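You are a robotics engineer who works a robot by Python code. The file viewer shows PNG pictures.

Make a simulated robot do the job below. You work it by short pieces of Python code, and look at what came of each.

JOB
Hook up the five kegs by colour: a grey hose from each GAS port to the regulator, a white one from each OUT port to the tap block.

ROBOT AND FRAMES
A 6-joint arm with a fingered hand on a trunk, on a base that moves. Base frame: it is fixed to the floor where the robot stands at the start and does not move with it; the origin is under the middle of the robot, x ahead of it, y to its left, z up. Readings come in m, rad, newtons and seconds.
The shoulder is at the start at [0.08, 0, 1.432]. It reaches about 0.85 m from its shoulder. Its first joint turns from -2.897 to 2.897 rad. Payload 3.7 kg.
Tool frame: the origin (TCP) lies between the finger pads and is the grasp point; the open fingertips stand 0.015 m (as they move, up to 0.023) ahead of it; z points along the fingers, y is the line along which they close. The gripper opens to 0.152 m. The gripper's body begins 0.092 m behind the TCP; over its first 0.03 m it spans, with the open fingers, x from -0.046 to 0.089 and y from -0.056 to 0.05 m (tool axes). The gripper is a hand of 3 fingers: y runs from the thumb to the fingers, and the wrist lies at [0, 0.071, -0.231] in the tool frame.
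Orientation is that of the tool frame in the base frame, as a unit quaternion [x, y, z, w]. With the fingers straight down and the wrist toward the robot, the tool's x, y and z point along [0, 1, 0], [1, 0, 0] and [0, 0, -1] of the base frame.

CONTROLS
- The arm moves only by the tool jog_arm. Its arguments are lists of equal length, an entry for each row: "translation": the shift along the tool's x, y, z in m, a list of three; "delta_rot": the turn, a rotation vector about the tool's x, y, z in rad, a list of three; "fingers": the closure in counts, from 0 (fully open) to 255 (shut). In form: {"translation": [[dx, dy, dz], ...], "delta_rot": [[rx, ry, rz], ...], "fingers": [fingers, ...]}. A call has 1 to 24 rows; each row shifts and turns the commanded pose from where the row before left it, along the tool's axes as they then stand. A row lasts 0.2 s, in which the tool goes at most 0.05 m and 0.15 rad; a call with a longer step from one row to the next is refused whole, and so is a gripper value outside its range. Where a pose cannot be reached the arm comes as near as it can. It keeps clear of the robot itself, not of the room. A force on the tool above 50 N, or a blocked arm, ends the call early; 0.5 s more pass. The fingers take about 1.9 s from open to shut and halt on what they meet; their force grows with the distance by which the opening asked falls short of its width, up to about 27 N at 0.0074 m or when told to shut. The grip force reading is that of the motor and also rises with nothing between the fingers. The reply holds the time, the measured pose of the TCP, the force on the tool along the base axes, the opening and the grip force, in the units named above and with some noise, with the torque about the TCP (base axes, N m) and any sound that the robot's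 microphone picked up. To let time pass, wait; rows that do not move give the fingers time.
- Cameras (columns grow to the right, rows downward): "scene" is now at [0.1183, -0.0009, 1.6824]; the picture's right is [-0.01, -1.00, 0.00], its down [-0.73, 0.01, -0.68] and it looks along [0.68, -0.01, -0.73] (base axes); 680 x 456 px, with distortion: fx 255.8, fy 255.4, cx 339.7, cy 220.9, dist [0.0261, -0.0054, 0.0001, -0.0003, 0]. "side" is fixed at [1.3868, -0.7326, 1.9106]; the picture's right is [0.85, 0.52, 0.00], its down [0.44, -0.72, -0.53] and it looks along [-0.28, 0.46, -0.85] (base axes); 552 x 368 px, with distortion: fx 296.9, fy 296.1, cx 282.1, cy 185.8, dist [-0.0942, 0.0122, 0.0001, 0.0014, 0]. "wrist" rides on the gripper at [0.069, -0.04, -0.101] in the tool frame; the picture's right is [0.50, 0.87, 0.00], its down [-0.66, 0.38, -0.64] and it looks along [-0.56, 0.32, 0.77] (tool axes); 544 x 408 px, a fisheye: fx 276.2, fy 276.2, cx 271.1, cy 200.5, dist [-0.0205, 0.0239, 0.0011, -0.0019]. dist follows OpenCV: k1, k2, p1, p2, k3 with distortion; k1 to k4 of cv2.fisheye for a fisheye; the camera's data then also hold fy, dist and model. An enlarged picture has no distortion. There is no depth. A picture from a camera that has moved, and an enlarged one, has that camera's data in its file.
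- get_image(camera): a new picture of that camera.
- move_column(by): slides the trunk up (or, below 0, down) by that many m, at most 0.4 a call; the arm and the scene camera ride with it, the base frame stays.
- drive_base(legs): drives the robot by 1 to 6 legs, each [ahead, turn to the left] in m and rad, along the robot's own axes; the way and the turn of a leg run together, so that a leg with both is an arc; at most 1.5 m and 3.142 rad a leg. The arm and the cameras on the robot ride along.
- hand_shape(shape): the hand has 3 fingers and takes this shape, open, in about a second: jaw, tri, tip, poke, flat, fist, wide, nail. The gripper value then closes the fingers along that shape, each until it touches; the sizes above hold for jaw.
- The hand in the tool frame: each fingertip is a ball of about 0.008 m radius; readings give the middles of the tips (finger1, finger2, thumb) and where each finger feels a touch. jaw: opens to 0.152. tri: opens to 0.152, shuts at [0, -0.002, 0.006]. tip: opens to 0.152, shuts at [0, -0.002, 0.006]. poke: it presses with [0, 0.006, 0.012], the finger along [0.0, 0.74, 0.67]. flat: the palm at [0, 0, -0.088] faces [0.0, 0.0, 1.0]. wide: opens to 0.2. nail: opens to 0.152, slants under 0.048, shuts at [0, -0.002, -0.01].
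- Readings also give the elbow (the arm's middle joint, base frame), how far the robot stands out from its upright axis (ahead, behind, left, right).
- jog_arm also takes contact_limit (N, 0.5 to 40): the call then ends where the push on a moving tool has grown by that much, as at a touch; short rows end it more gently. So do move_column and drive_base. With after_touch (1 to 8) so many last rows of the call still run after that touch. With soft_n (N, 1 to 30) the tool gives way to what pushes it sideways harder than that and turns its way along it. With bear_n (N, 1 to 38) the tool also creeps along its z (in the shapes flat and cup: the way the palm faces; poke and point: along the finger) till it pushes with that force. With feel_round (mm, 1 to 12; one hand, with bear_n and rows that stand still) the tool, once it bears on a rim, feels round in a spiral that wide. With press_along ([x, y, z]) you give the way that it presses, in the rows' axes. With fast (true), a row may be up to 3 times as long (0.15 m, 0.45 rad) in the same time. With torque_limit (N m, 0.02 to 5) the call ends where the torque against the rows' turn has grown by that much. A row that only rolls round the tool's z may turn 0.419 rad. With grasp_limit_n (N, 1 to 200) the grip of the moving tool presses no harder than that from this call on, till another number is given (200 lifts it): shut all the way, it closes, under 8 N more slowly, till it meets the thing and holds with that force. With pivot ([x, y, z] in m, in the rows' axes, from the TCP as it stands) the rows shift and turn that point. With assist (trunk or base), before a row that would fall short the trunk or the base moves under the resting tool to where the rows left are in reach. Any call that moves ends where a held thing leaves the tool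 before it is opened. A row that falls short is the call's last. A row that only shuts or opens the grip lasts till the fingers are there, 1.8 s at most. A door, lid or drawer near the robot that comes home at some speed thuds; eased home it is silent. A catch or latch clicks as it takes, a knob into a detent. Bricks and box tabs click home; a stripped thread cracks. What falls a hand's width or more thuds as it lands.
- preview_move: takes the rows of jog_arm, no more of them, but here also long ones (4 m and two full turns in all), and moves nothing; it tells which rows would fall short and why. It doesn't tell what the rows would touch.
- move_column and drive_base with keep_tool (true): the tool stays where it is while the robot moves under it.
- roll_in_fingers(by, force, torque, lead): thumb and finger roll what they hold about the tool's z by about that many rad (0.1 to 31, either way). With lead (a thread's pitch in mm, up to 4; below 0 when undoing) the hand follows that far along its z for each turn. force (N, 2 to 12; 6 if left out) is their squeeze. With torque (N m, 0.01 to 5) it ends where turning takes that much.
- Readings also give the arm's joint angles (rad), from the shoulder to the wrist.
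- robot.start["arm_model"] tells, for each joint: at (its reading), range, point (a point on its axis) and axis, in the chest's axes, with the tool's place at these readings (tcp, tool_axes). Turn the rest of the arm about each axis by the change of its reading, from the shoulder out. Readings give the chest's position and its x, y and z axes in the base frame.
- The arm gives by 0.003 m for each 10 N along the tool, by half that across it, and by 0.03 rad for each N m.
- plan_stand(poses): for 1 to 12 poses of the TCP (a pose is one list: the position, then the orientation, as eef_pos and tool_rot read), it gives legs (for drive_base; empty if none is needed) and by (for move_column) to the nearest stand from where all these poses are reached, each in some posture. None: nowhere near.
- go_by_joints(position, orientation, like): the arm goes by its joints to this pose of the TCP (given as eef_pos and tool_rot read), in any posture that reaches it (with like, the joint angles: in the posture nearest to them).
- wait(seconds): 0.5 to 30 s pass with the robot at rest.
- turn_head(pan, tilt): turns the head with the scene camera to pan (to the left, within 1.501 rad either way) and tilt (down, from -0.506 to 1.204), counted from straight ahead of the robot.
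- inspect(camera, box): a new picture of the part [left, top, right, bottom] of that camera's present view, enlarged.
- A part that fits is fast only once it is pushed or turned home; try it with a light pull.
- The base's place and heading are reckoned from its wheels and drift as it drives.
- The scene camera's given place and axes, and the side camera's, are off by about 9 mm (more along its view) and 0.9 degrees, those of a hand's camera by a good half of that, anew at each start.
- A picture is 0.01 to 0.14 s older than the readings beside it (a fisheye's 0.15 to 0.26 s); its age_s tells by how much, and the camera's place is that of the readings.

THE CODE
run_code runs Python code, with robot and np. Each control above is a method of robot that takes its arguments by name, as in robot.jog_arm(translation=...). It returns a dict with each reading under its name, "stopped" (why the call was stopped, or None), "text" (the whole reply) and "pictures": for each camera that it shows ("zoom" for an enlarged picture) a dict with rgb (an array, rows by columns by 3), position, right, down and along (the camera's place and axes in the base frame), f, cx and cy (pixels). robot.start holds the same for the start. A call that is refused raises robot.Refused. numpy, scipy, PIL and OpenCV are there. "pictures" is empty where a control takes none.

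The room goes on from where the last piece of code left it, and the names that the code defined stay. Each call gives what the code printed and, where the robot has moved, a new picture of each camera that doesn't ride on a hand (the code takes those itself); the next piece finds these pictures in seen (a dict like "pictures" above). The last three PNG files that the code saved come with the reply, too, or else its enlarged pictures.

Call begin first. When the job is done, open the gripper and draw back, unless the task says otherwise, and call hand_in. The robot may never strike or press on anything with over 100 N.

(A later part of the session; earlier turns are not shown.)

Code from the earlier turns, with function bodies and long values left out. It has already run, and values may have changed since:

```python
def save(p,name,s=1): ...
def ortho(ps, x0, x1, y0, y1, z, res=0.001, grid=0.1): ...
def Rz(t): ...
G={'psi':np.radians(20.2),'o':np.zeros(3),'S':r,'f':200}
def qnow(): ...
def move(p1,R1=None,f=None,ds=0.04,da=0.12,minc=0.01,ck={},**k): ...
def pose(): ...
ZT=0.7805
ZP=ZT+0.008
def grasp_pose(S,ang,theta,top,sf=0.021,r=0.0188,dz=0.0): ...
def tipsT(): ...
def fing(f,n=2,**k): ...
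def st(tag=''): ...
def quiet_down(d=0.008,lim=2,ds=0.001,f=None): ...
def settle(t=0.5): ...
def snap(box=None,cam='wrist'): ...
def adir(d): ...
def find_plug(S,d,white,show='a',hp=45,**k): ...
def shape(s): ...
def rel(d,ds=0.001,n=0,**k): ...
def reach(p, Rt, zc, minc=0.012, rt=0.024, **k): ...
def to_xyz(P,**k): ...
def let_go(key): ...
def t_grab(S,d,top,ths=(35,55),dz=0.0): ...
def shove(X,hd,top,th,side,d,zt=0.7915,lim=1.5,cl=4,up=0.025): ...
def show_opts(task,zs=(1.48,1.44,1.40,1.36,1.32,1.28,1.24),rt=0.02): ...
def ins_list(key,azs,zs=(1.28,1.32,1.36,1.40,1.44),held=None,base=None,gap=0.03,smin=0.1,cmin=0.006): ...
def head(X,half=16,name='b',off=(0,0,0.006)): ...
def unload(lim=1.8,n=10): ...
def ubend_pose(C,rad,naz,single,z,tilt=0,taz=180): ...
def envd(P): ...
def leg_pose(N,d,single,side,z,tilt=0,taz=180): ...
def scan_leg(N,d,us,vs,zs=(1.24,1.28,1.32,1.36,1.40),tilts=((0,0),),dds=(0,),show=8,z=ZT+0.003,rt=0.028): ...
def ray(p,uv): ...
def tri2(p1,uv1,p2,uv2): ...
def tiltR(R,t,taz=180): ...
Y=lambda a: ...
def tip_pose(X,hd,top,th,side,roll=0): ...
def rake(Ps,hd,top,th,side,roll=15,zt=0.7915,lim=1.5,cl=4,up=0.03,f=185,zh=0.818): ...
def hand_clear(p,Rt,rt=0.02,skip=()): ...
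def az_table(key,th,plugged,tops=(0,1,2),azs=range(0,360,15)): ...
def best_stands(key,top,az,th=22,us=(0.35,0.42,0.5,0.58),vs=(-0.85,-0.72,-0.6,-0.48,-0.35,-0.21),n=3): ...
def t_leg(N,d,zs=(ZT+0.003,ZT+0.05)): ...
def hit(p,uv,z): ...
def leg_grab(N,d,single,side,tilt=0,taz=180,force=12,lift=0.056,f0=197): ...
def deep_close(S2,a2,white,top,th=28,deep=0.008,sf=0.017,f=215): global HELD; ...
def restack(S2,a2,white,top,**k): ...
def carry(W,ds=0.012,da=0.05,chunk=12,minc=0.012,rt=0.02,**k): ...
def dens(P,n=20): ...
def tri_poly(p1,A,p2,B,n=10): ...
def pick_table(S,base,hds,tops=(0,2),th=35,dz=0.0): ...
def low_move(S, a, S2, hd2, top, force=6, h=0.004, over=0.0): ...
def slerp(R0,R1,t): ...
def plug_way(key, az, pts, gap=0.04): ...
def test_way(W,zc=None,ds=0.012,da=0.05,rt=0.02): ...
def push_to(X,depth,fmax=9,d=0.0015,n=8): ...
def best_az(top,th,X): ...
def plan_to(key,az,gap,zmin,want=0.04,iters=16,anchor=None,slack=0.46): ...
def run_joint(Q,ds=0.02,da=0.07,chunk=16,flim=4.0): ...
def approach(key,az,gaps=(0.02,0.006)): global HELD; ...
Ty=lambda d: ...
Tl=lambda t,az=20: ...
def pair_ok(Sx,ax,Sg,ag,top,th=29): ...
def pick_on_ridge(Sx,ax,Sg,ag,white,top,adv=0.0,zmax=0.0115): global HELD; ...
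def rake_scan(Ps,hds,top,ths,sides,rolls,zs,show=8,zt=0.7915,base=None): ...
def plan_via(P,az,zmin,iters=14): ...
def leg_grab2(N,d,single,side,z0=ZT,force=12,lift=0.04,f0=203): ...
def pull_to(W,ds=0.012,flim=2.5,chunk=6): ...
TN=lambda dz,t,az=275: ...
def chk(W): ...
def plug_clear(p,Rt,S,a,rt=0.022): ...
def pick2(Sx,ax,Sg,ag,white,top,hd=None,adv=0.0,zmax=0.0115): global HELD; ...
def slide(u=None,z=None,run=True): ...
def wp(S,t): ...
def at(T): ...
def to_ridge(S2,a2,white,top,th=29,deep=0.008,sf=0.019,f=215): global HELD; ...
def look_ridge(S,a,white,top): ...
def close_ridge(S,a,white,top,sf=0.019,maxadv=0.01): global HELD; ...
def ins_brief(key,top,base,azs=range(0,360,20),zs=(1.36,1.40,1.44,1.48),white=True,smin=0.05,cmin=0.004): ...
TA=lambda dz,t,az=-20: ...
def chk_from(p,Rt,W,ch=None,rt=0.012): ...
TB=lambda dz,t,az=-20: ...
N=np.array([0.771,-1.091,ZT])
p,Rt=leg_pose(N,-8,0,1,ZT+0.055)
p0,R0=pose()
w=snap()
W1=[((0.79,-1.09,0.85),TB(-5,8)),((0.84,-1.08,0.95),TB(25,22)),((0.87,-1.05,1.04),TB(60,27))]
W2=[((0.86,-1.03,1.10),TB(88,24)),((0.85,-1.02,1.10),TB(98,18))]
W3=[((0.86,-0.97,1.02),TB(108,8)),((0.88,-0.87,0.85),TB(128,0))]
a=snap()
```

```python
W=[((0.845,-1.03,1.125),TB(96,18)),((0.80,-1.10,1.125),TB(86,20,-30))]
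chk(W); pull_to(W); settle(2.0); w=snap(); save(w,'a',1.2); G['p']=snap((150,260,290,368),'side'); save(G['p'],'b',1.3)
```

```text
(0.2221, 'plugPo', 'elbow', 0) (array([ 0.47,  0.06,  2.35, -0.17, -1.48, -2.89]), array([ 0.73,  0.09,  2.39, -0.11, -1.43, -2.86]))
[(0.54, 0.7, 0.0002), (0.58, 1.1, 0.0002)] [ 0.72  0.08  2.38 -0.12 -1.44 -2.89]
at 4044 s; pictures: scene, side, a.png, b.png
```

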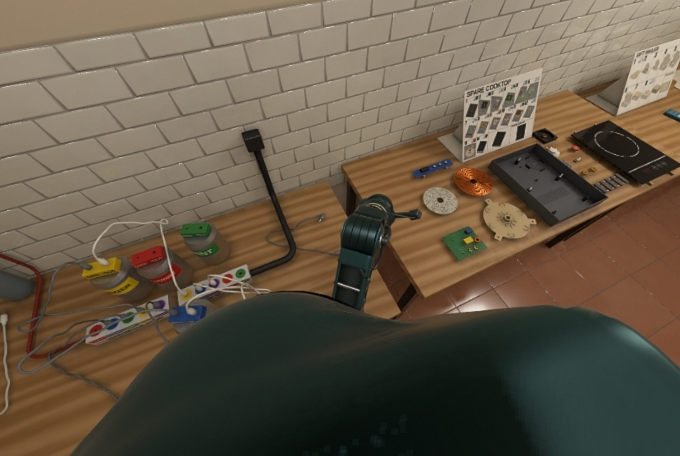

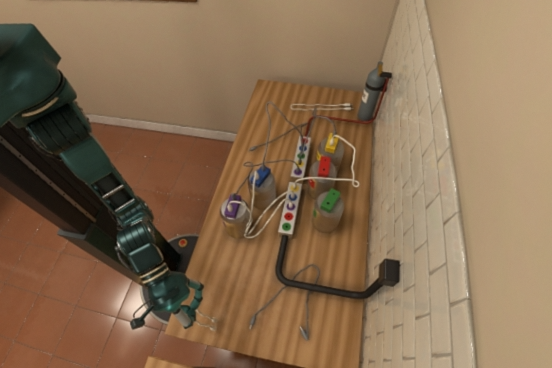

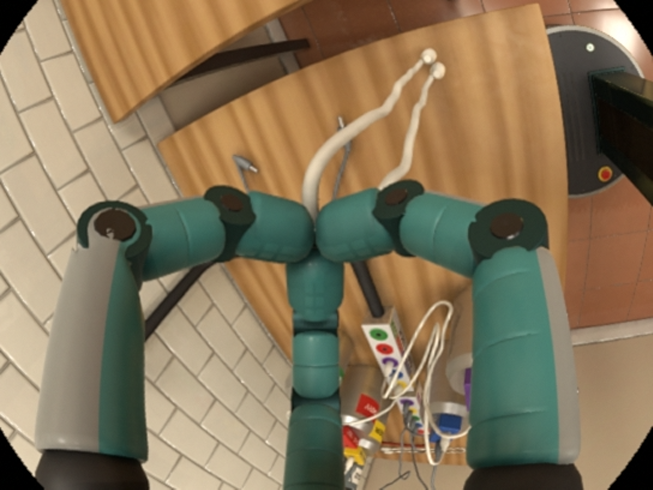

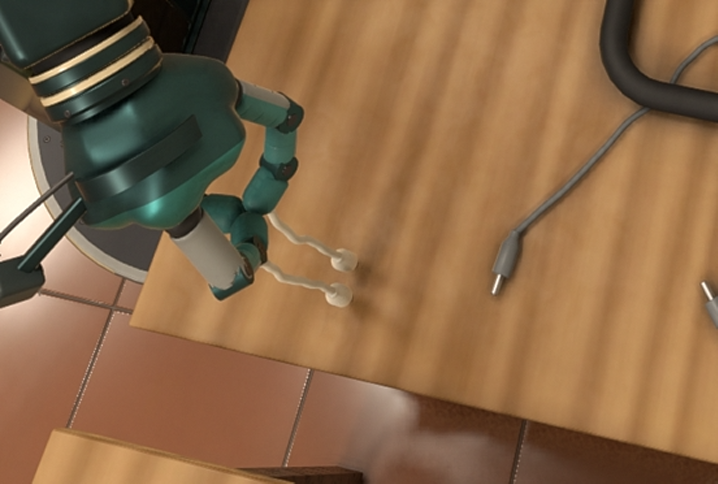

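```python
T0=np.array([0.76,-1.112,0]); d=adir(57)
W=[(T0+[0,0,1.122],TB(80,20,-30))]+[(T0+d*r+[0,0,z],TB(dz,t,az)) for r,z,dz,t,az in ((0.03,1.10,88,20,-25),(0.10,1.07,96,18,-15),(0.18,1.0,106,10,0))]
W2=[(T0+d*r+[0,0,z],TB(dz,t,az)) for r,z,dz,t,az in ((0.25,0.91,116,4,0),(0.295,0.82,126,0,0))]
chk(W); chk(W+W2); pull_to(W); settle(); save(snap(),'a',1.2); G['p']=snap((160,240,300,360),'side'); save(G['p'],'b',1.3)
```

```text
(0.1717, 'kegP', 'f2k1', 20) (array([ 0.32, -0.09,  2.06, -0.16, -1.44, -2.94]), array([ 0.85,  0.06,  2.44, -0.02, -1.18, -2.81]))
(0.0142, 'black', 'ttip', 37) (array([ 0.04, -0.09,  1.09, -0.25, -1.44, -2.94]), array([ 0.85,  0.22,  2.44, -0.02, -0.63, -2.75]))
[(0.59, 1.5, 0.0002), (0.53, 0.9, 0.0), (0.46, 0.5, 0.0001), (0.4, 0.9, 0.0001)] [ 0.32 -0.04  2.06 -0.16 -1.18 -2.82]
at 4055 s; pictures: scene, side, a.png, b.png
```

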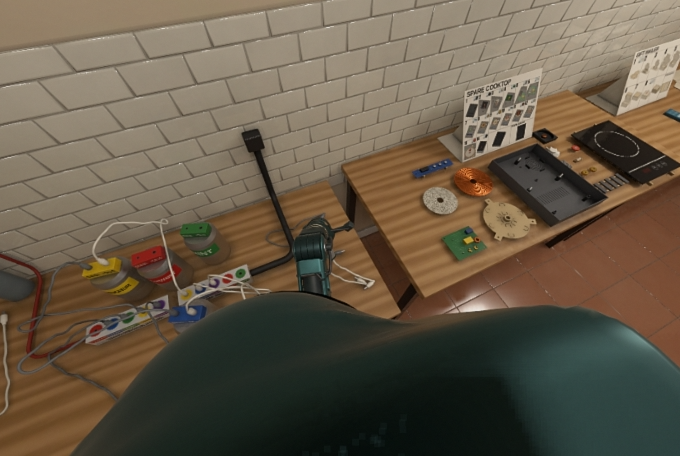

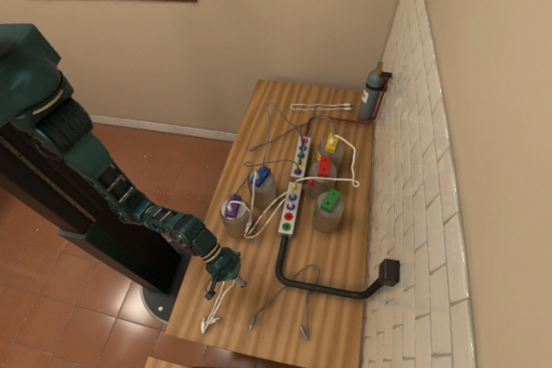

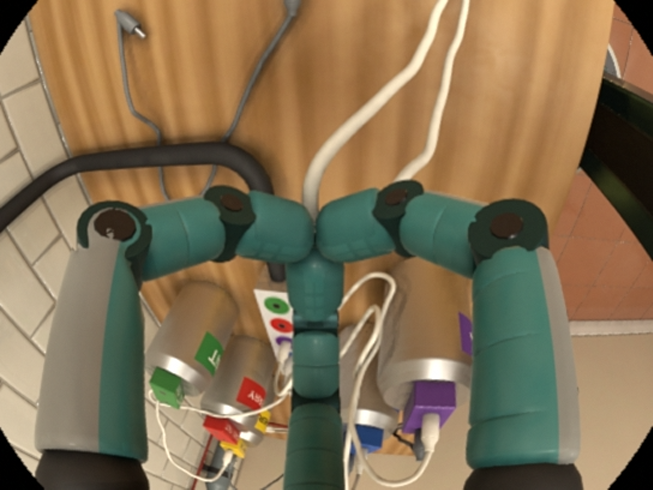

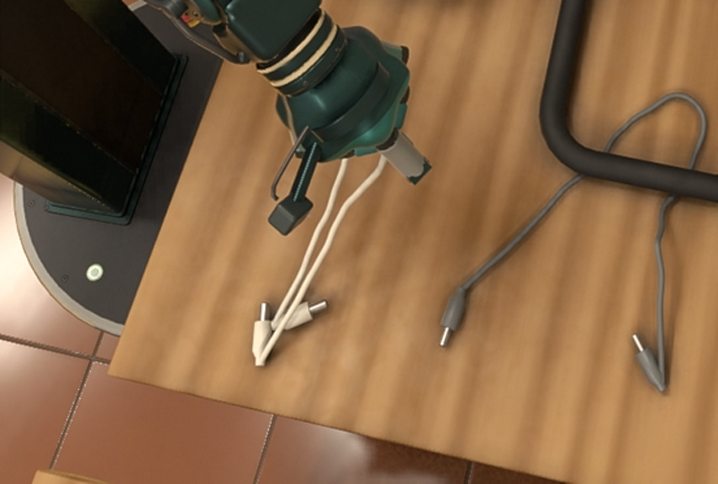

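```python
T0=np.array([0.745,-1.115,0]); d=adir(57)
Wu=[((0.81,-1.04,1.075),TB(96,18,-15)),((0.775,-1.09,1.125),TB(84,20,-28)),(T0+[0,0,1.128],TB(78,20,-32))]
W=[(T0+d*r+[0,0,z],TB(dz,t,az)) for r,z,dz,t,az in ((0.01,1.111,80,20,-30),(0.08,1.106,90,20,-22),(0.16,1.075,100,16,-10),(0.24,1.005,110,10,0))]
W2=[(T0+d*r+[0,0,z],TB(dz,t,az)) for r,z,dz,t,az in ((0.295,0.92,120,4,0),(0.325,0.825,128,0,0))]
chk(Wu+W); chk(Wu+W+W2); pull_to(Wu); settle(2.0); a=snap((150,260,290,368),'side'); pull_to(W); settle(); G['p']=snap((160,240,300,360),'side'); save(a,'a'); save(G['p'],'b',1.3)
```

```text
(0.1419, 'kegP', 'f2k1', 40) (array([ 0.16, -0.09,  2.06, -0.25, -1.47, -2.92]), array([ 0.88,  0.01,  2.48, -0.04, -1.19, -2.73]))
(0.0149, 'black', 'ttip', 56) (array([-0.02, -0.09,  1.12, -0.26, -1.47, -2.92]), array([ 0.88,  0.21,  2.48, -0.04, -0.66, -2.73]))
[(0.46, 1.0, 0.0), (0.53, 0.9, 0.0), (0.59, 0.9, 0.0), (0.62, 1.3, 0.0)] [ 0.89  0.    2.48 -0.07 -1.47 -2.89]
[(0.56, 0.5, 0.0), (0.49, 0.6, 0.0), (0.43, 0.6, 0.0), (0.36, 0.9, 0.0), (0.35, 0.9, 0.0)] [ 0.15 -0.02  2.05 -0.25 -1.22 -2.72]
at 4071 s; pictures: scene, side, a.png, b.png
```

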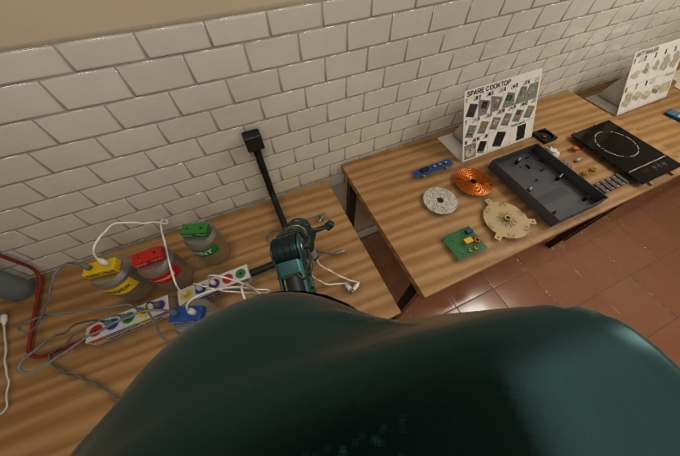

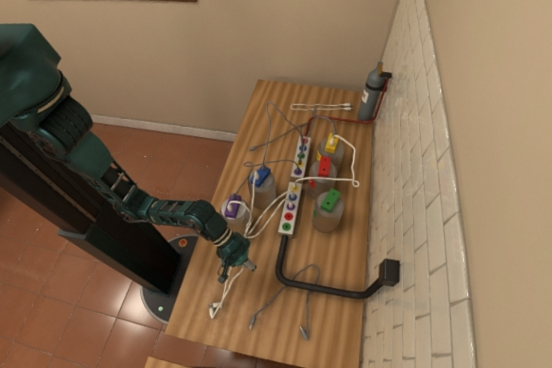

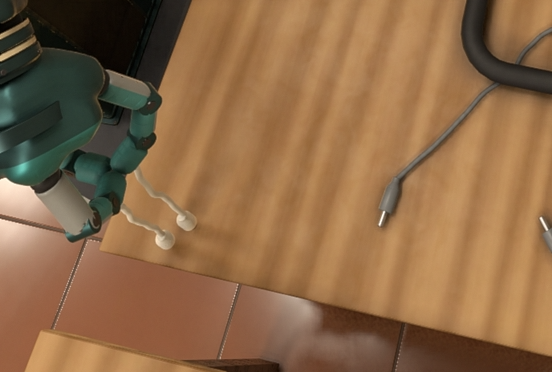

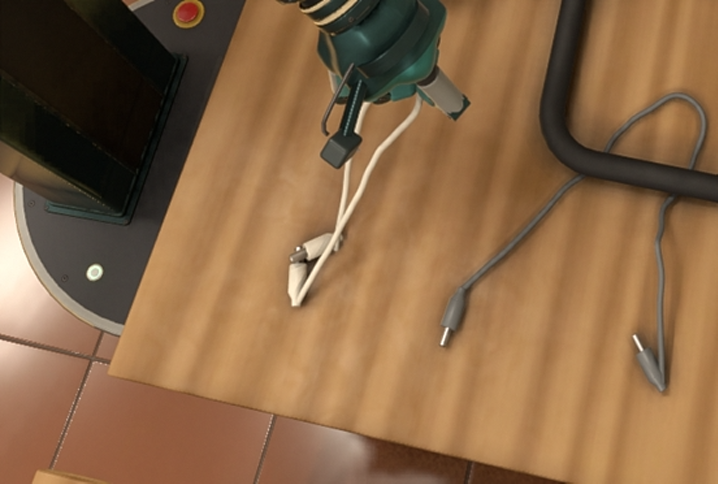

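```python
W2=[((0.915,-0.86,0.92),TB(122,4,0)),((0.915,-0.825,0.825),TB(134,0,0))]
chk(W2); pull_to(W2); settle(); save(snap(),'a',1.2); G['p']=snap((170,225,300,345),'side'); save(G['p'],'b',1.4)
```

```text
(0.021, 'black', 'ttip', 15) (array([-0.05, -0.02,  1.15, -0.25, -1.19, -2.86]), array([ 0.14,  0.19,  2.01, -0.18, -0.66, -2.73]))
[(0.3, 1.4, 0.0), (0.26, 0.4, 0.0), (0.24, 0.5, 0.0), (0.23, 0.7, 0.0)] [-0.04  0.19  1.14 -0.18 -0.65 -2.87]
at 4078 s; pictures: scene, side, a.png, b.png
```

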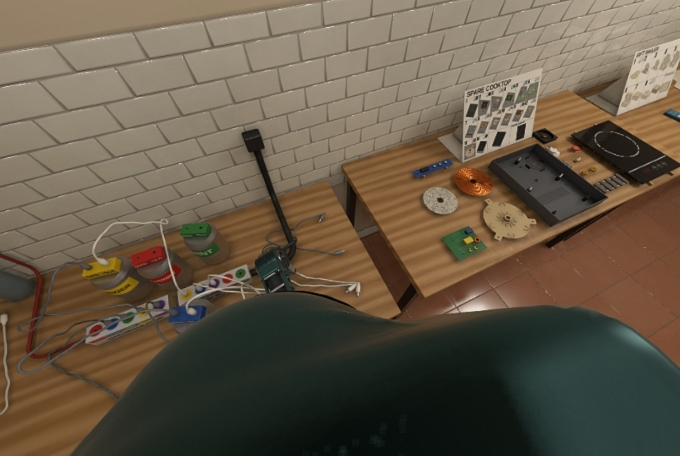

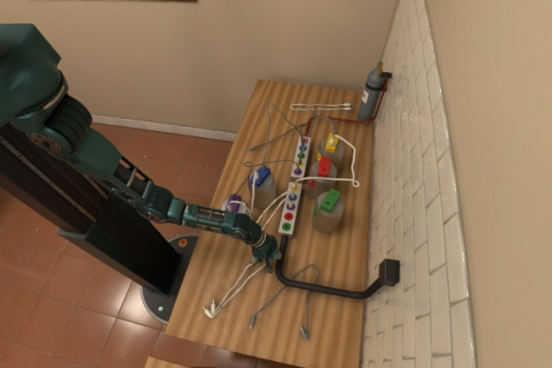

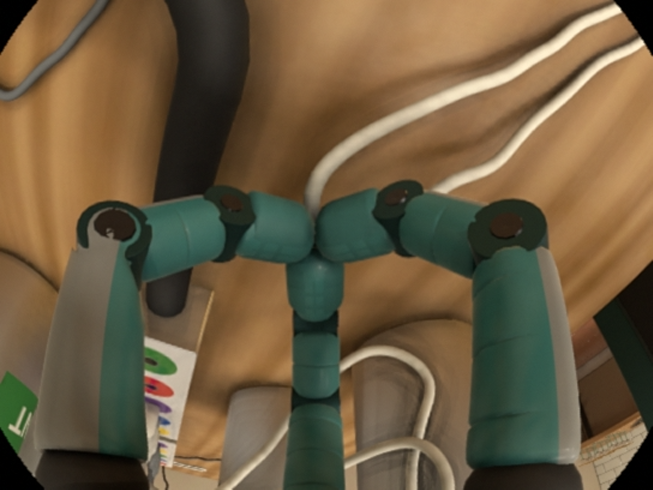

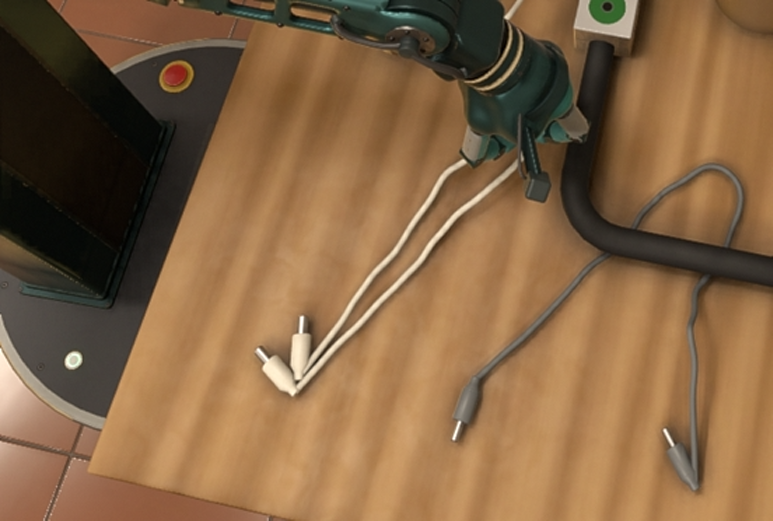

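```python
slide(z=1.44)
move(pose()[0]+[-0.003,0.004,-0.022],minc=0.0,ds=0.006,ck={'rt':0.012},contact_limit=3); quiet_down(0.015,2,0.003); st('low')
fing(205,3); rel([0,0,0.04],0.01); a=snap()
p0,R0=pose(); move((0.84,-0.96,0.90),Rz(np.radians(-25))@R0,ck={'rt':0.028}); settle(); w=snap()
z=snap((180,240,290,335),'side'); save(np.hstack([a['rgb'],w['rgb']]),'a'); save(ortho([w],0.68,0.96,-1.15,-0.80,ZT+0.003,0.0005,0.05),'b'); save(ortho([z],0.68,0.96,-1.15,-0.80,ZT+0.003,0.0005,0.05),'c')
```

```text
slide (0.0309, 'black', 'tm', 0) [-0.04  0.15  1.35 -0.15 -0.82 -2.91]
slid z 0.8244 tipz [0.8325 0.8334 0.8334] r [0.0107 0.0102 0.0093] tz [-0.0081 -0.009  -0.0091] [False, False, False] chord None 0.0 11.9 [0.4, 0.6, 0.0]
[ 0.423 -0.844  0.027] [ 0.419 -0.843  1.439] [-0.0014  0.0007 -0.    ]
low z 0.7875 tipz [0.7956 0.7966 0.7966] r [0.0107 0.0102 0.0093] tz [-0.0081 -0.009  -0.0091] [False, False, False] chord None 0.0 11.6 [-0.7, 0.6, 0.2]
at 4087 s; pictures: scene, side, a.png, b.png, c.png
```

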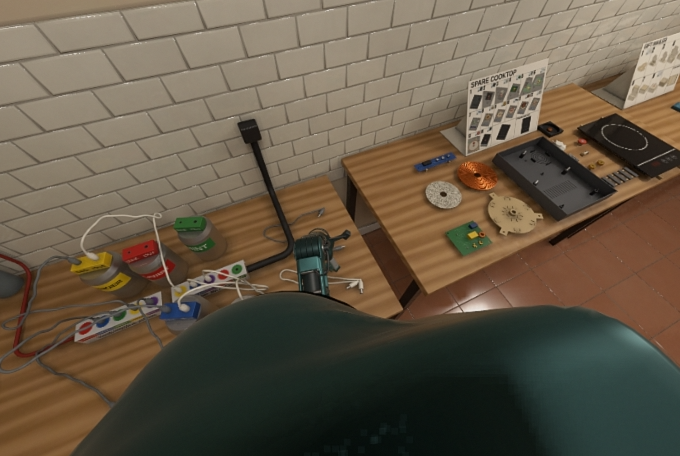

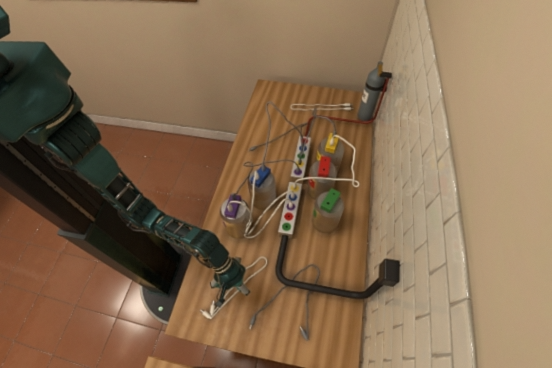

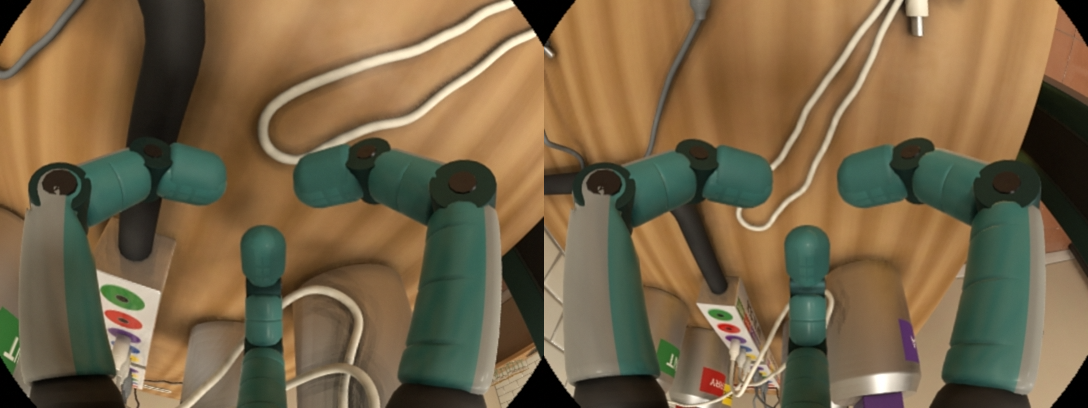

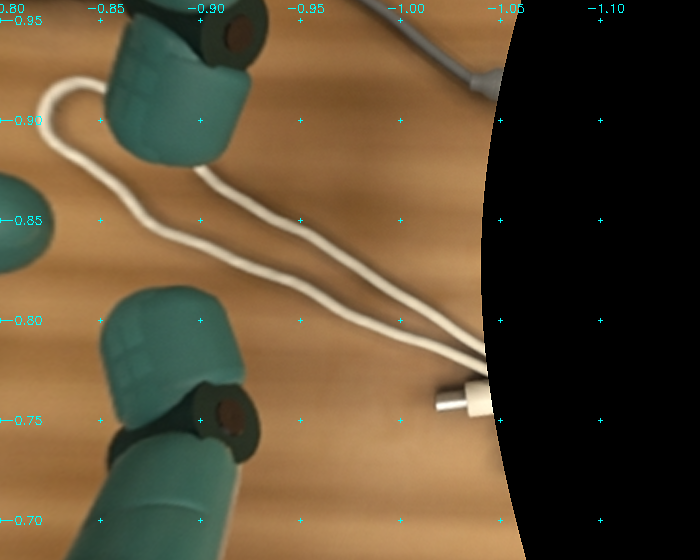

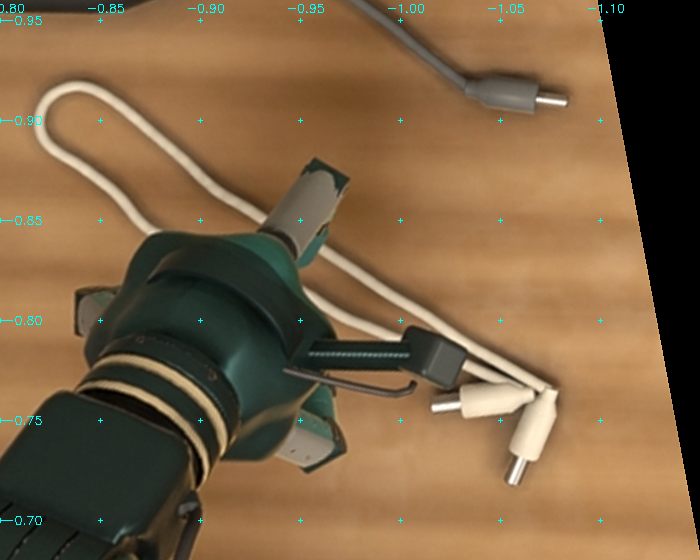

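```python
N=np.array([0.838,-0.961,ZT]); res=scan_leg(N,238,(0.423,),(-0.844,),zs=(1.36,1.40,1.44,1.48),show=12); print(qnow().round(2))
```

```text
(0.8, 1, -1, 0, 0, 0, 0.423, -0.844, 1.48, 0.4, (0.0716, 'black', 'tk1'), [0.5, 0.15, 1.02, 0.76, -0.9, 1.75])
(0.8, 0, -1, 0, 0, 0, 0.423, -0.844, 1.44, 0.49, (0.0716, 'black', 'f2k1'), [0.14, 0.18, 1.14, -0.72, -1.32, -1.49])
(0.7, 0, 1, 0, 0, 0, 0.423, -0.844, 1.44, 0.2, (0.084, 'black', 'cam'), [0.51, 0.32, 0.94, 0.61, -1.62, 1.01])
(0.69, 2, 1, 0, 0, 0, 0.423, -0.844, 1.48, 0.19, (0.0948, 'self', 'elbow'), [0.28, 0.05, 1.15, -0.35, -0.55, -2.63])
[ 0.31 -0.01  1.84 -0.18 -1.16 -2.87]
at 4087 s; pictures: none, as the robot has not moved
```

```python
slide(z=1.42)
p,Rt=leg_pose(N,238,2,1,ZT+0.04); move(p,Rt,ck={'rt':0.028}); settle(); w=snap(); save(ortho([w],0.78,0.90,-1.03,-0.89,ZT+0.003,0.00025,0.02),'b'); print(tipsT().round(3),qnow().round(2))
leg_grab2(N,238,2,1,lift=0.02,f0=207)
```

```text
slide (0.1399, 'kegP', 'f2k1', 0) [ 0.31 -0.01  1.91 -0.17 -1.23 -2.89]
slid z 0.8997 tipz [0.9099 0.9103 0.9096] r [0.0233 0.0239 0.0237] tz [-0.0101 -0.0105 -0.01  ] [False, False, False] chord None 0.0311 0.1 [-0.5, 0.4, -0.4]
[ 0.423 -0.844  0.027] [ 0.422 -0.843  1.423] [0.     0.0005 0.    ]
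[[ 0.817 -0.971  0.832]
 [ 0.837 -0.937  0.832]
 [ 0.858 -0.973  0.832]] [ 0.31 -0.03  1.62 -0.23 -0.92 -2.79]
down z 0.7791 tipz [0.7881 0.7899 0.7886] r [0.0227 0.0221 0.0215] tz [-0.0091 -0.0107 -0.0096] [False, False, False] chord None 0.0283 0.0 [0.5, 0.3, 2.7]
shut z 0.7805 tipz [0.7894 0.7883 0.7897] r [0.0108 0.0096 0.0092] tz [-0.0089 -0.0077 -0.0092] [False, False, False] chord None 0.0001 11.3 [-1.1, -0.1, 4.2]
lifted z 0.8012 tipz [0.8101 0.8089 0.8103] r [0.0108 0.0096 0.0092] tz [-0.0089 -0.0077 -0.0092] [False, False, False] chord None 0.0001 11.7 [0.6, 0.3, -0.6]
at 4099 s; pictures: scene, side, b.png, a.png
```

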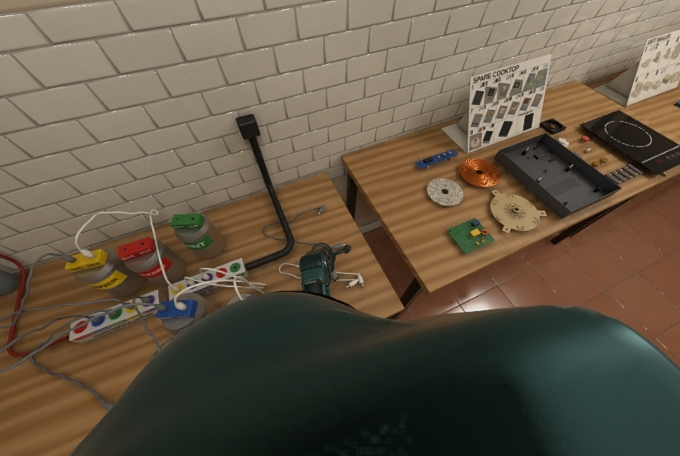

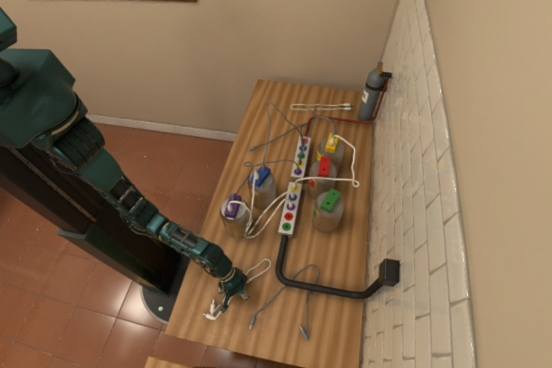

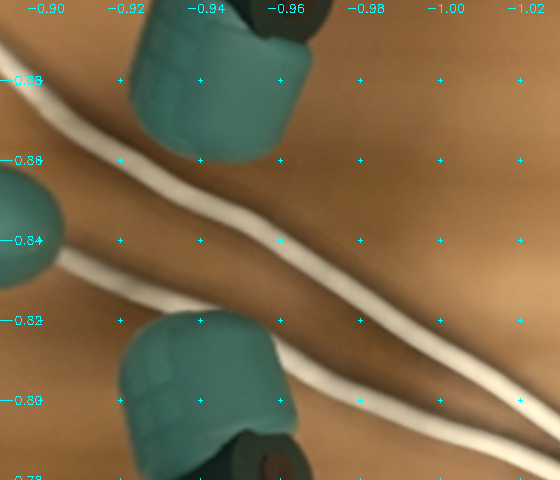

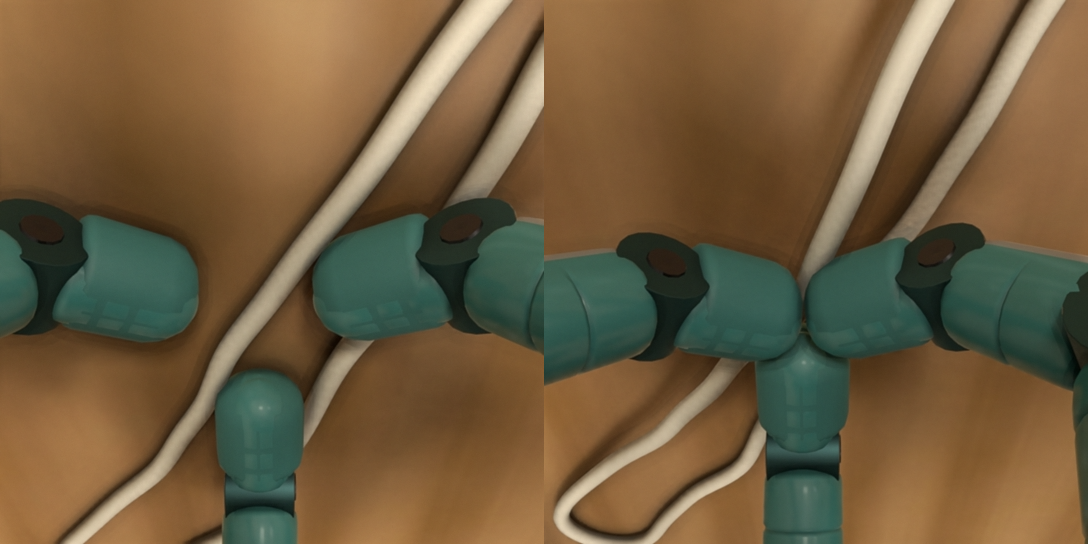

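```python
G['RA']=pose()[1]
W=[((0.845,-0.965,0.87),TA(-3,0)),((0.86,-0.99,0.915),TA(-6,0)),((0.87,-1.03,0.915),TA(-10,0))]
chk(W); pull_to(W); settle(2.0); save(snap(),'a',1.2); G['p']=snap((180,255,290,345),'side'); save(G['p'],'b',1.4)
```

```text
(0.0206, 'table', 'ttip', 0) (array([ 0.31, -0.02,  1.59, -0.22, -1.27, -2.83]), array([ 0.44,  0.16,  1.84, -0.2 , -0.91, -2.79]))
[(0.38, 0.9, 0.0001), (0.42, 0.6, 0.0001), (0.44, 0.4, 0.0001)] [ 0.44  0.16  1.75 -0.2  -1.25 -2.83]
at 4105 s; pictures: scene, side, a.png, b.png
```

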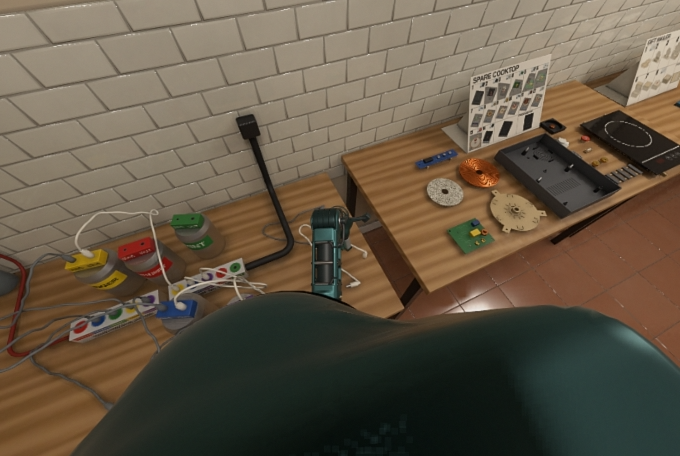

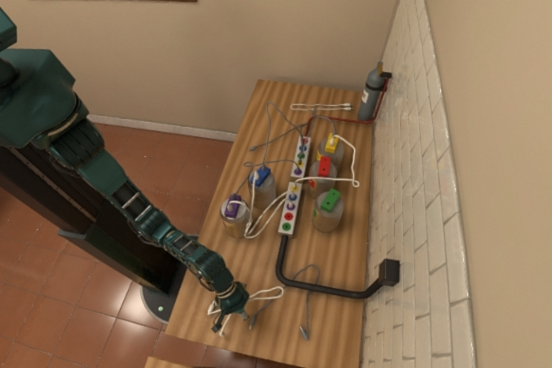

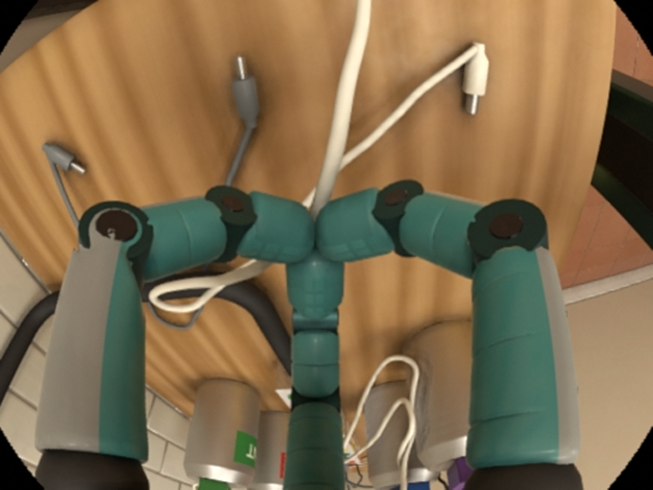

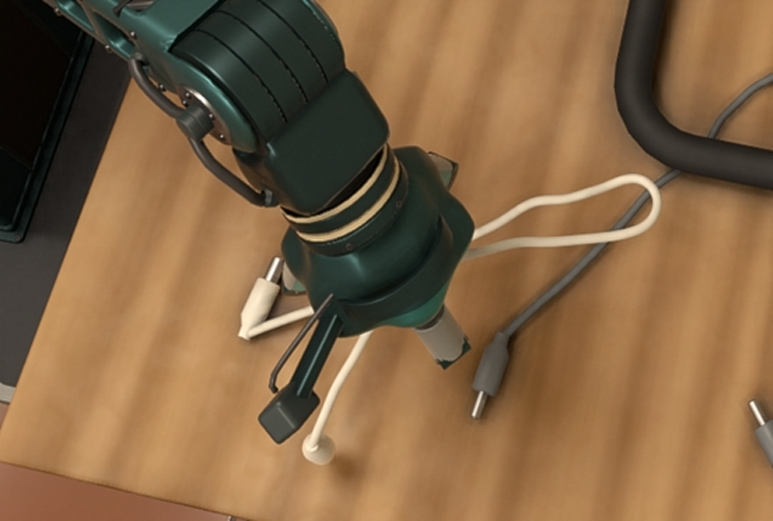

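```python
W=[((0.87,-1.028,0.885),TA(-8,0)),((0.878,-0.99,0.878),TA(-4,0)),((0.886,-0.955,0.85),TA(0,0)),((0.893,-0.925,0.812),TA(3,0))]
chk(W); pull_to(W[:1]); a=head(np.array([0.835,-1.11,0.80]),20,'c'); pull_to(W[1:]); settle(); save(snap(),'a',1.2); G['p']=snap((185,235,310,345),'side'); save(G['p'],'b',1.4)
```

```text
(0.0176, 'table', 'ttip', 13) (array([ 0.17,  0.11,  1.41, -0.29, -1.21, -2.85]), array([ 0.45,  0.16,  1.72, -0.19, -0.89, -2.68]))
[(0.44, 0.9, 0.0001)] [ 0.44  0.14  1.66 -0.19 -1.13 -2.84]
[(0.38, 0.9, 0.0001), (0.34, 1.0, 0.0001), (0.34, 0.8, 0.0001)] [ 0.17  0.12  1.42 -0.29 -0.89 -2.68]
at 4111 s; pictures: scene, side, c.png, a.png, b.png
```

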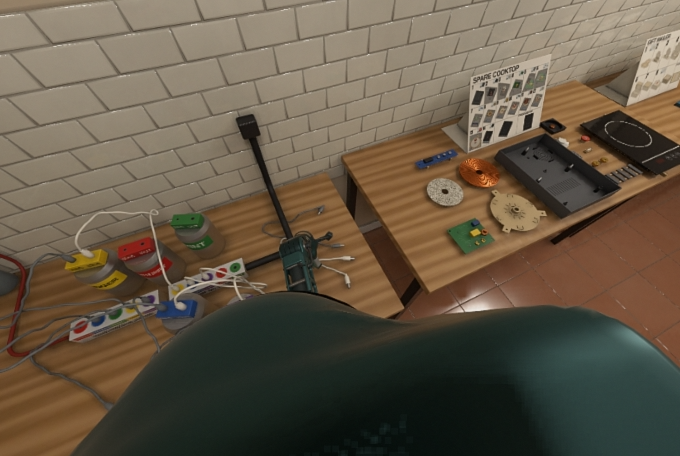

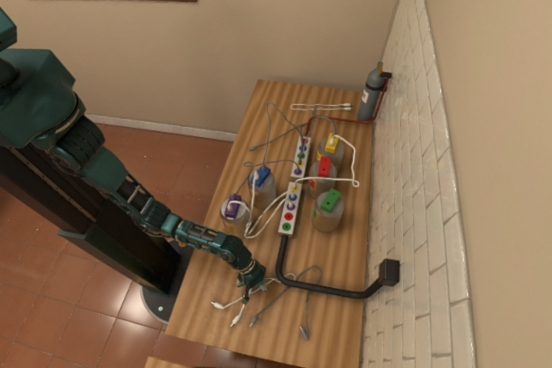

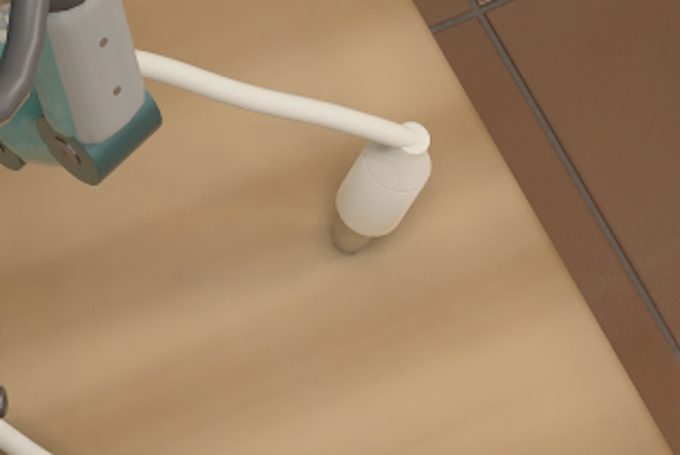

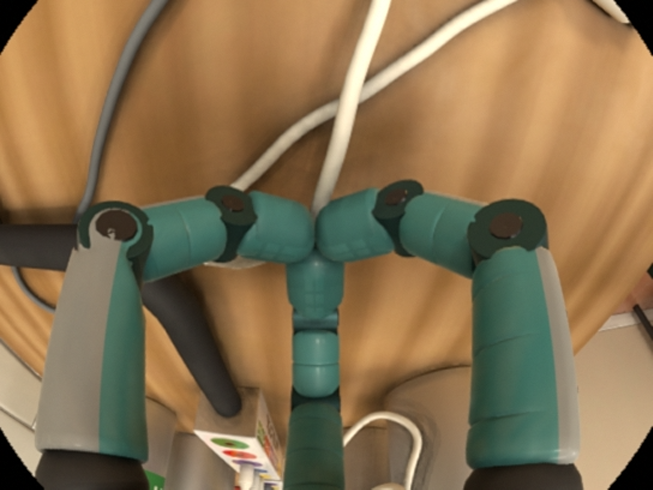

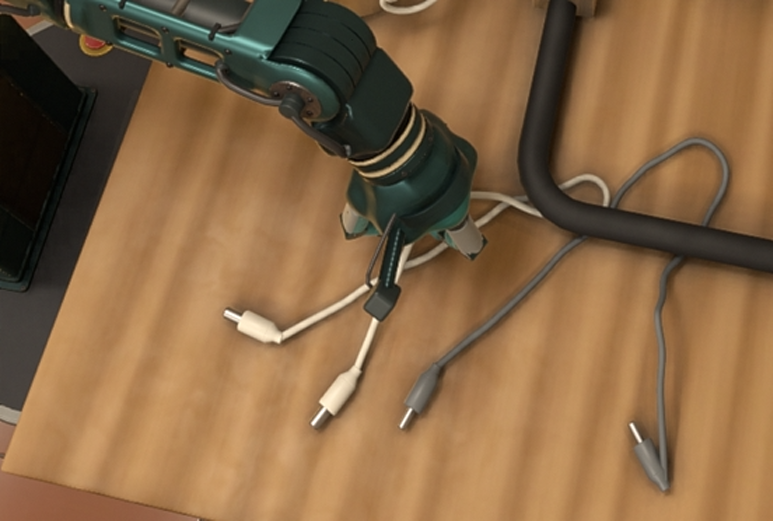

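```python
quiet_down(0.024,2,0.003); st('low'); fing(205,3); rel([0,0,0.06],0.01); settle(); a=snap()
shape('tri'); fing(110,3,grasp_limit_n=200)
p0,R0=pose(); move(p0+[0,-0.04,0.04],R0,ck={'rt':0.05}); 
z=snap((185,235,310,345),'side'); save(np.hstack([a['rgb'],snap()['rgb']]),'a'); save(z,'b',1.4)
for b in (0.48,0.53,0.575): pick_table((0.84,-1.075),(b,-0.844),[230,240,250,262],tops=(0,))
print(qnow().round(2))
```

```text
low z 0.7883 tipz [0.7971 0.7961 0.7974] r [0.0108 0.0096 0.0092] tz [-0.0089 -0.0077 -0.0092] [False, False, False] chord None 0.0001 11.9 [0.1, -0.3, 0.8]
top 0 230:0.25@1.20 240:0.30@1.20 250:0.37@1.24 262:0.38@1.32
top 0 230:0.22@1.24 240:0.31@1.24 250:0.37@1.24 262:0.30@1.32
top 0 230:0.24@1.24 240:0.32@1.24 250:0.23@1.24 262:-
[ 0.29  0.13  1.68 -0.16 -1.14 -2.88]
at 4120 s; pictures: scene, side, a.png, b.png
```

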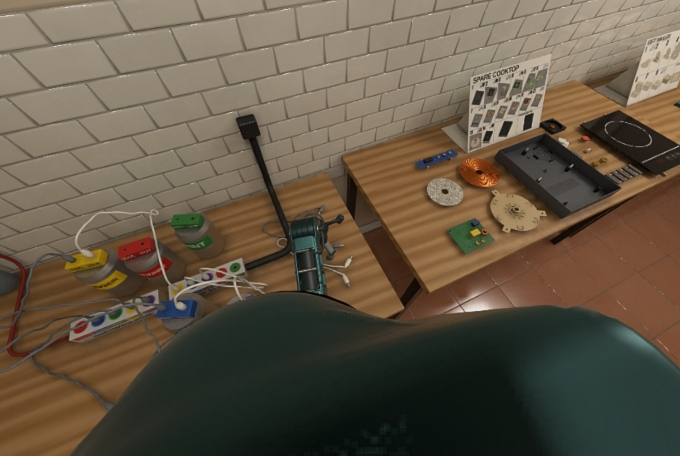

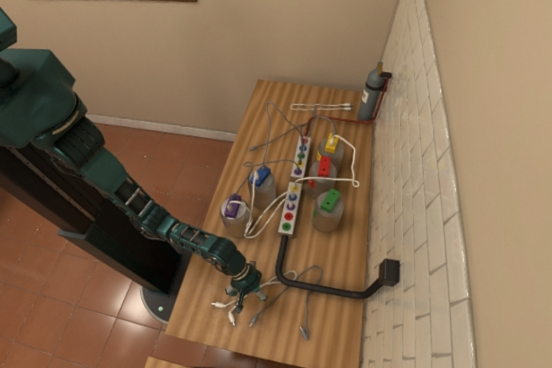

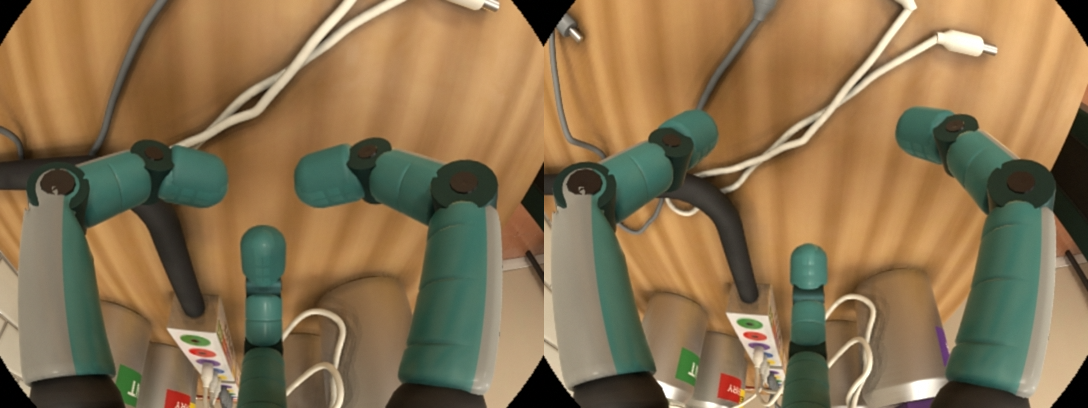

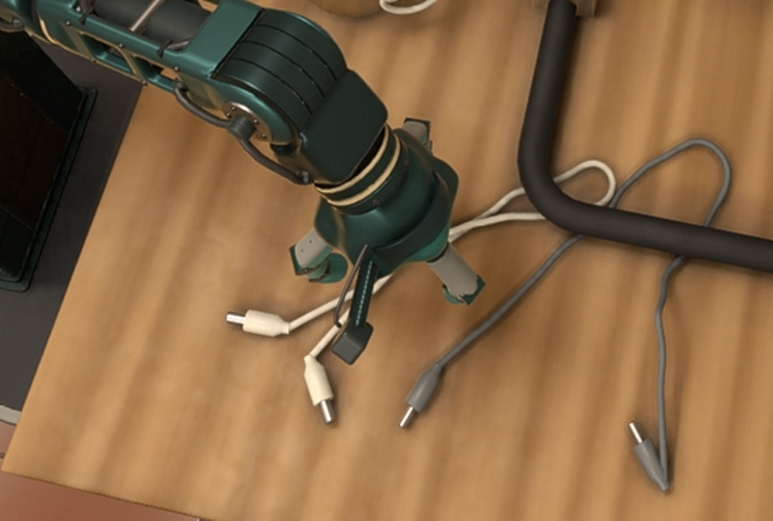

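```python
fing(200,2); rel([0,0,0.05],0.02); slide(u=0.51); G['top']=0
p,Rt=grasp_pose(np.array([0.838,-1.07,ZP]),np.radians(262),np.radians(45),0)
G['canopy']=True
try: reach(p+[0.01,0.0,0.075],Rt,1.30)
finally: G['canopy']=False
fing(90,3); settle(); w=snap(); save(w,'a',1.2); save(ortho([w],0.72,0.96,-1.14,-0.92,ZP,0.0004,0.02),'b')
```

```text
Traceback (most recent call last):
  File "code556", line 1, in <module>
    fing(200,2); rel([0,0,0.05],0.02); slide(u=0.51); G['top']=0
                                       ~~~~~^^^^^^^^
  File "code512", line 7, in slide
    if qs is None: raise Exception('slide bad %s'%(wv,))
                   ^^^^^^^^^^^^^^^^^^^^^^^^^^^^^^^^^^^^^
Exception: slide bad ('limit', 0, array([ 0.38, -0.07,  2.12, -0.09, -1.36, -3.01]))
at 4123 s; pictures: scene, side
```

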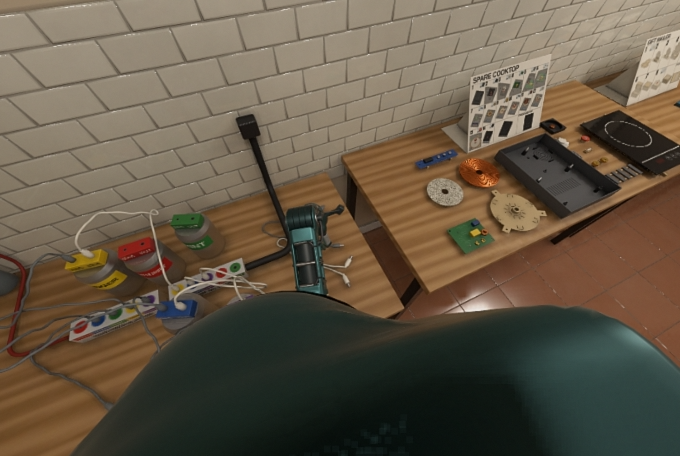

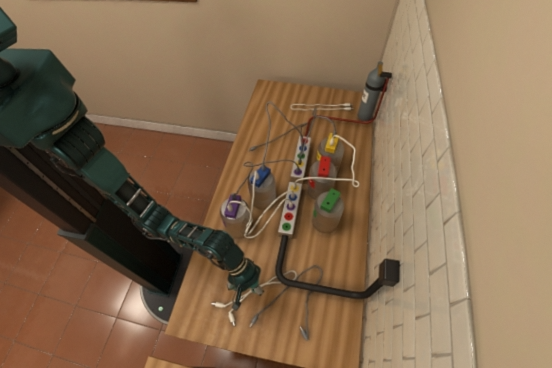

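```python
pick_table((0.838,-1.07),(0.423,-0.844),[250,262,275,290,300],tops=(0,)); pick_table((0.912,-1.07),(0.423,-0.844),[262],tops=(0,),th=29,dz=0.008)
G['top']=0
p,Rt=grasp_pose(np.array([0.838,-1.07,ZP]),np.radians(262),np.radians(45),0)
G['canopy']=True
try: reach(p+[0.01,0.0,0.075],Rt,1.32)
finally: G['canopy']=False
fing(90,3); settle(); w=snap(); save(w,'a',1.2); save(ortho([w],0.72,0.96,-1.14,-0.92,ZP,0.0004,0.02),'b')
```

```text
top 0 250:0.37@1.20 262:0.38@1.32 275:0.38@1.40 290:0.38@1.36 300:0.38@1.36
top 0 262:0.37@1.16
posture [[0.23, 0.09, 1.92, -0.29, -1.37, 2.27]]
at 4138 s; pictures: scene, side, a.png, b.png
```

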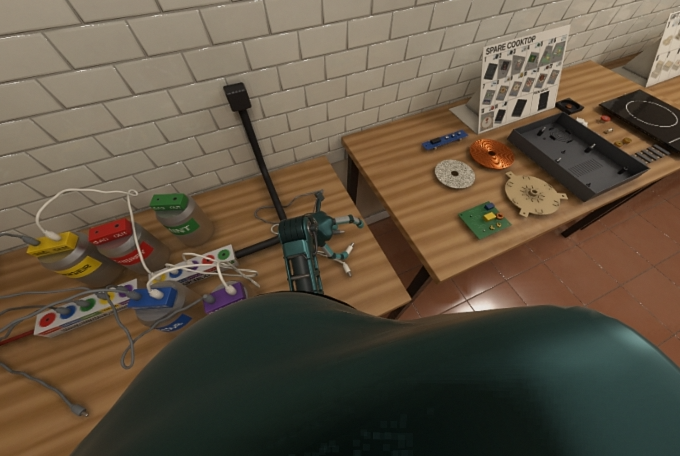

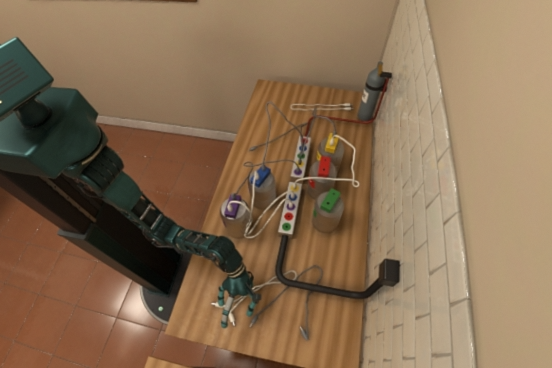

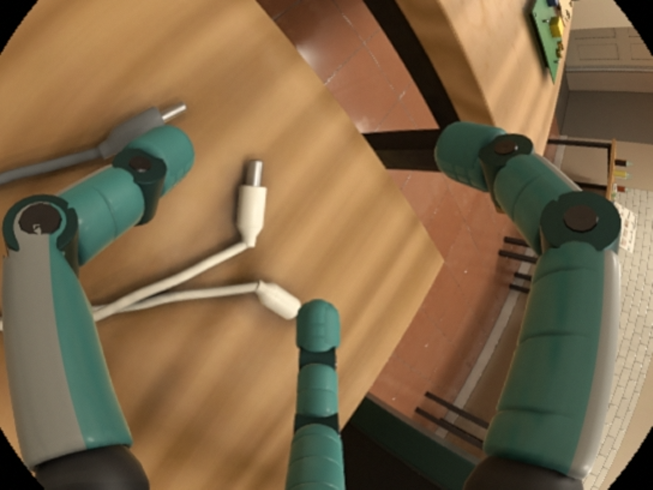

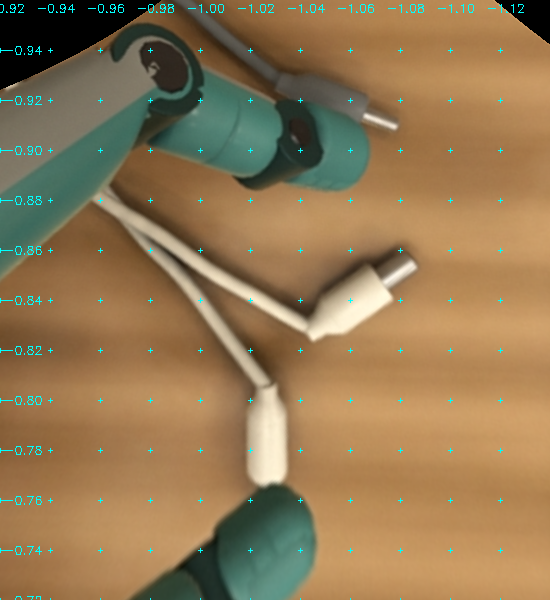

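```python
Sw,aw=find_plug((0.847,-1.073),303,True,show='a')
rel([0.025,-0.02,0.01],0.01); settle()
Sg,ag=find_plug((0.913,-1.066),250,False,show='b'); Sb,ab=find_plug((0.768,-1.027),180,True,show='c')
for th in (35,40):
    for h in (285,295,303,310): 
        g=grasp_pose(Sw,np.radians(h),np.radians(th),0,sf=0.018); print(th,h,plug_clear(*g,Sb,ab),plug_clear(*g,Sg,ag))
pair_ok(Sw,aw,Sg,ag,0)
```

```text
plug [ 0.8479 -1.0721  0.7895] -54.8 0.718
plug [ 0.9188 -1.0658  0.7895] -136.4 0.376
plug [ 0.7718 -1.0263  0.7892] -179.5 0.643
35 285 (-0.0076, 'f2m', np.int64(4)) (0.0433, 'ttip', np.int64(0))
35 295 (-0.0048, 'f2k1', np.int64(2)) (0.0479, 'ttip', np.int64(0))
35 303 (0.0021, 'f2k1', np.int64(2)) (0.0516, 'ttip', np.int64(0))
35 310 (0.011, 'f2k1', np.int64(2)) (0.0547, 'ttip', np.int64(0))
40 285 (-0.0041, 'f2m', np.int64(4)) (0.0433, 'ttip', np.int64(0))
40 295 (-0.0004, 'f2k1', np.int64(2)) (0.048, 'ttip', np.int64(0))
40 303 (0.0057, 'f2k1', np.int64(2)) (0.0517, 'ttip', np.int64(0))
40 310 (0.0138, 'f2k1', np.int64(2)) (0.0527, 'f1tip', np.int64(0))
unreachable
at 4139 s; pictures: scene, side, a.png, b.png, c.png
```

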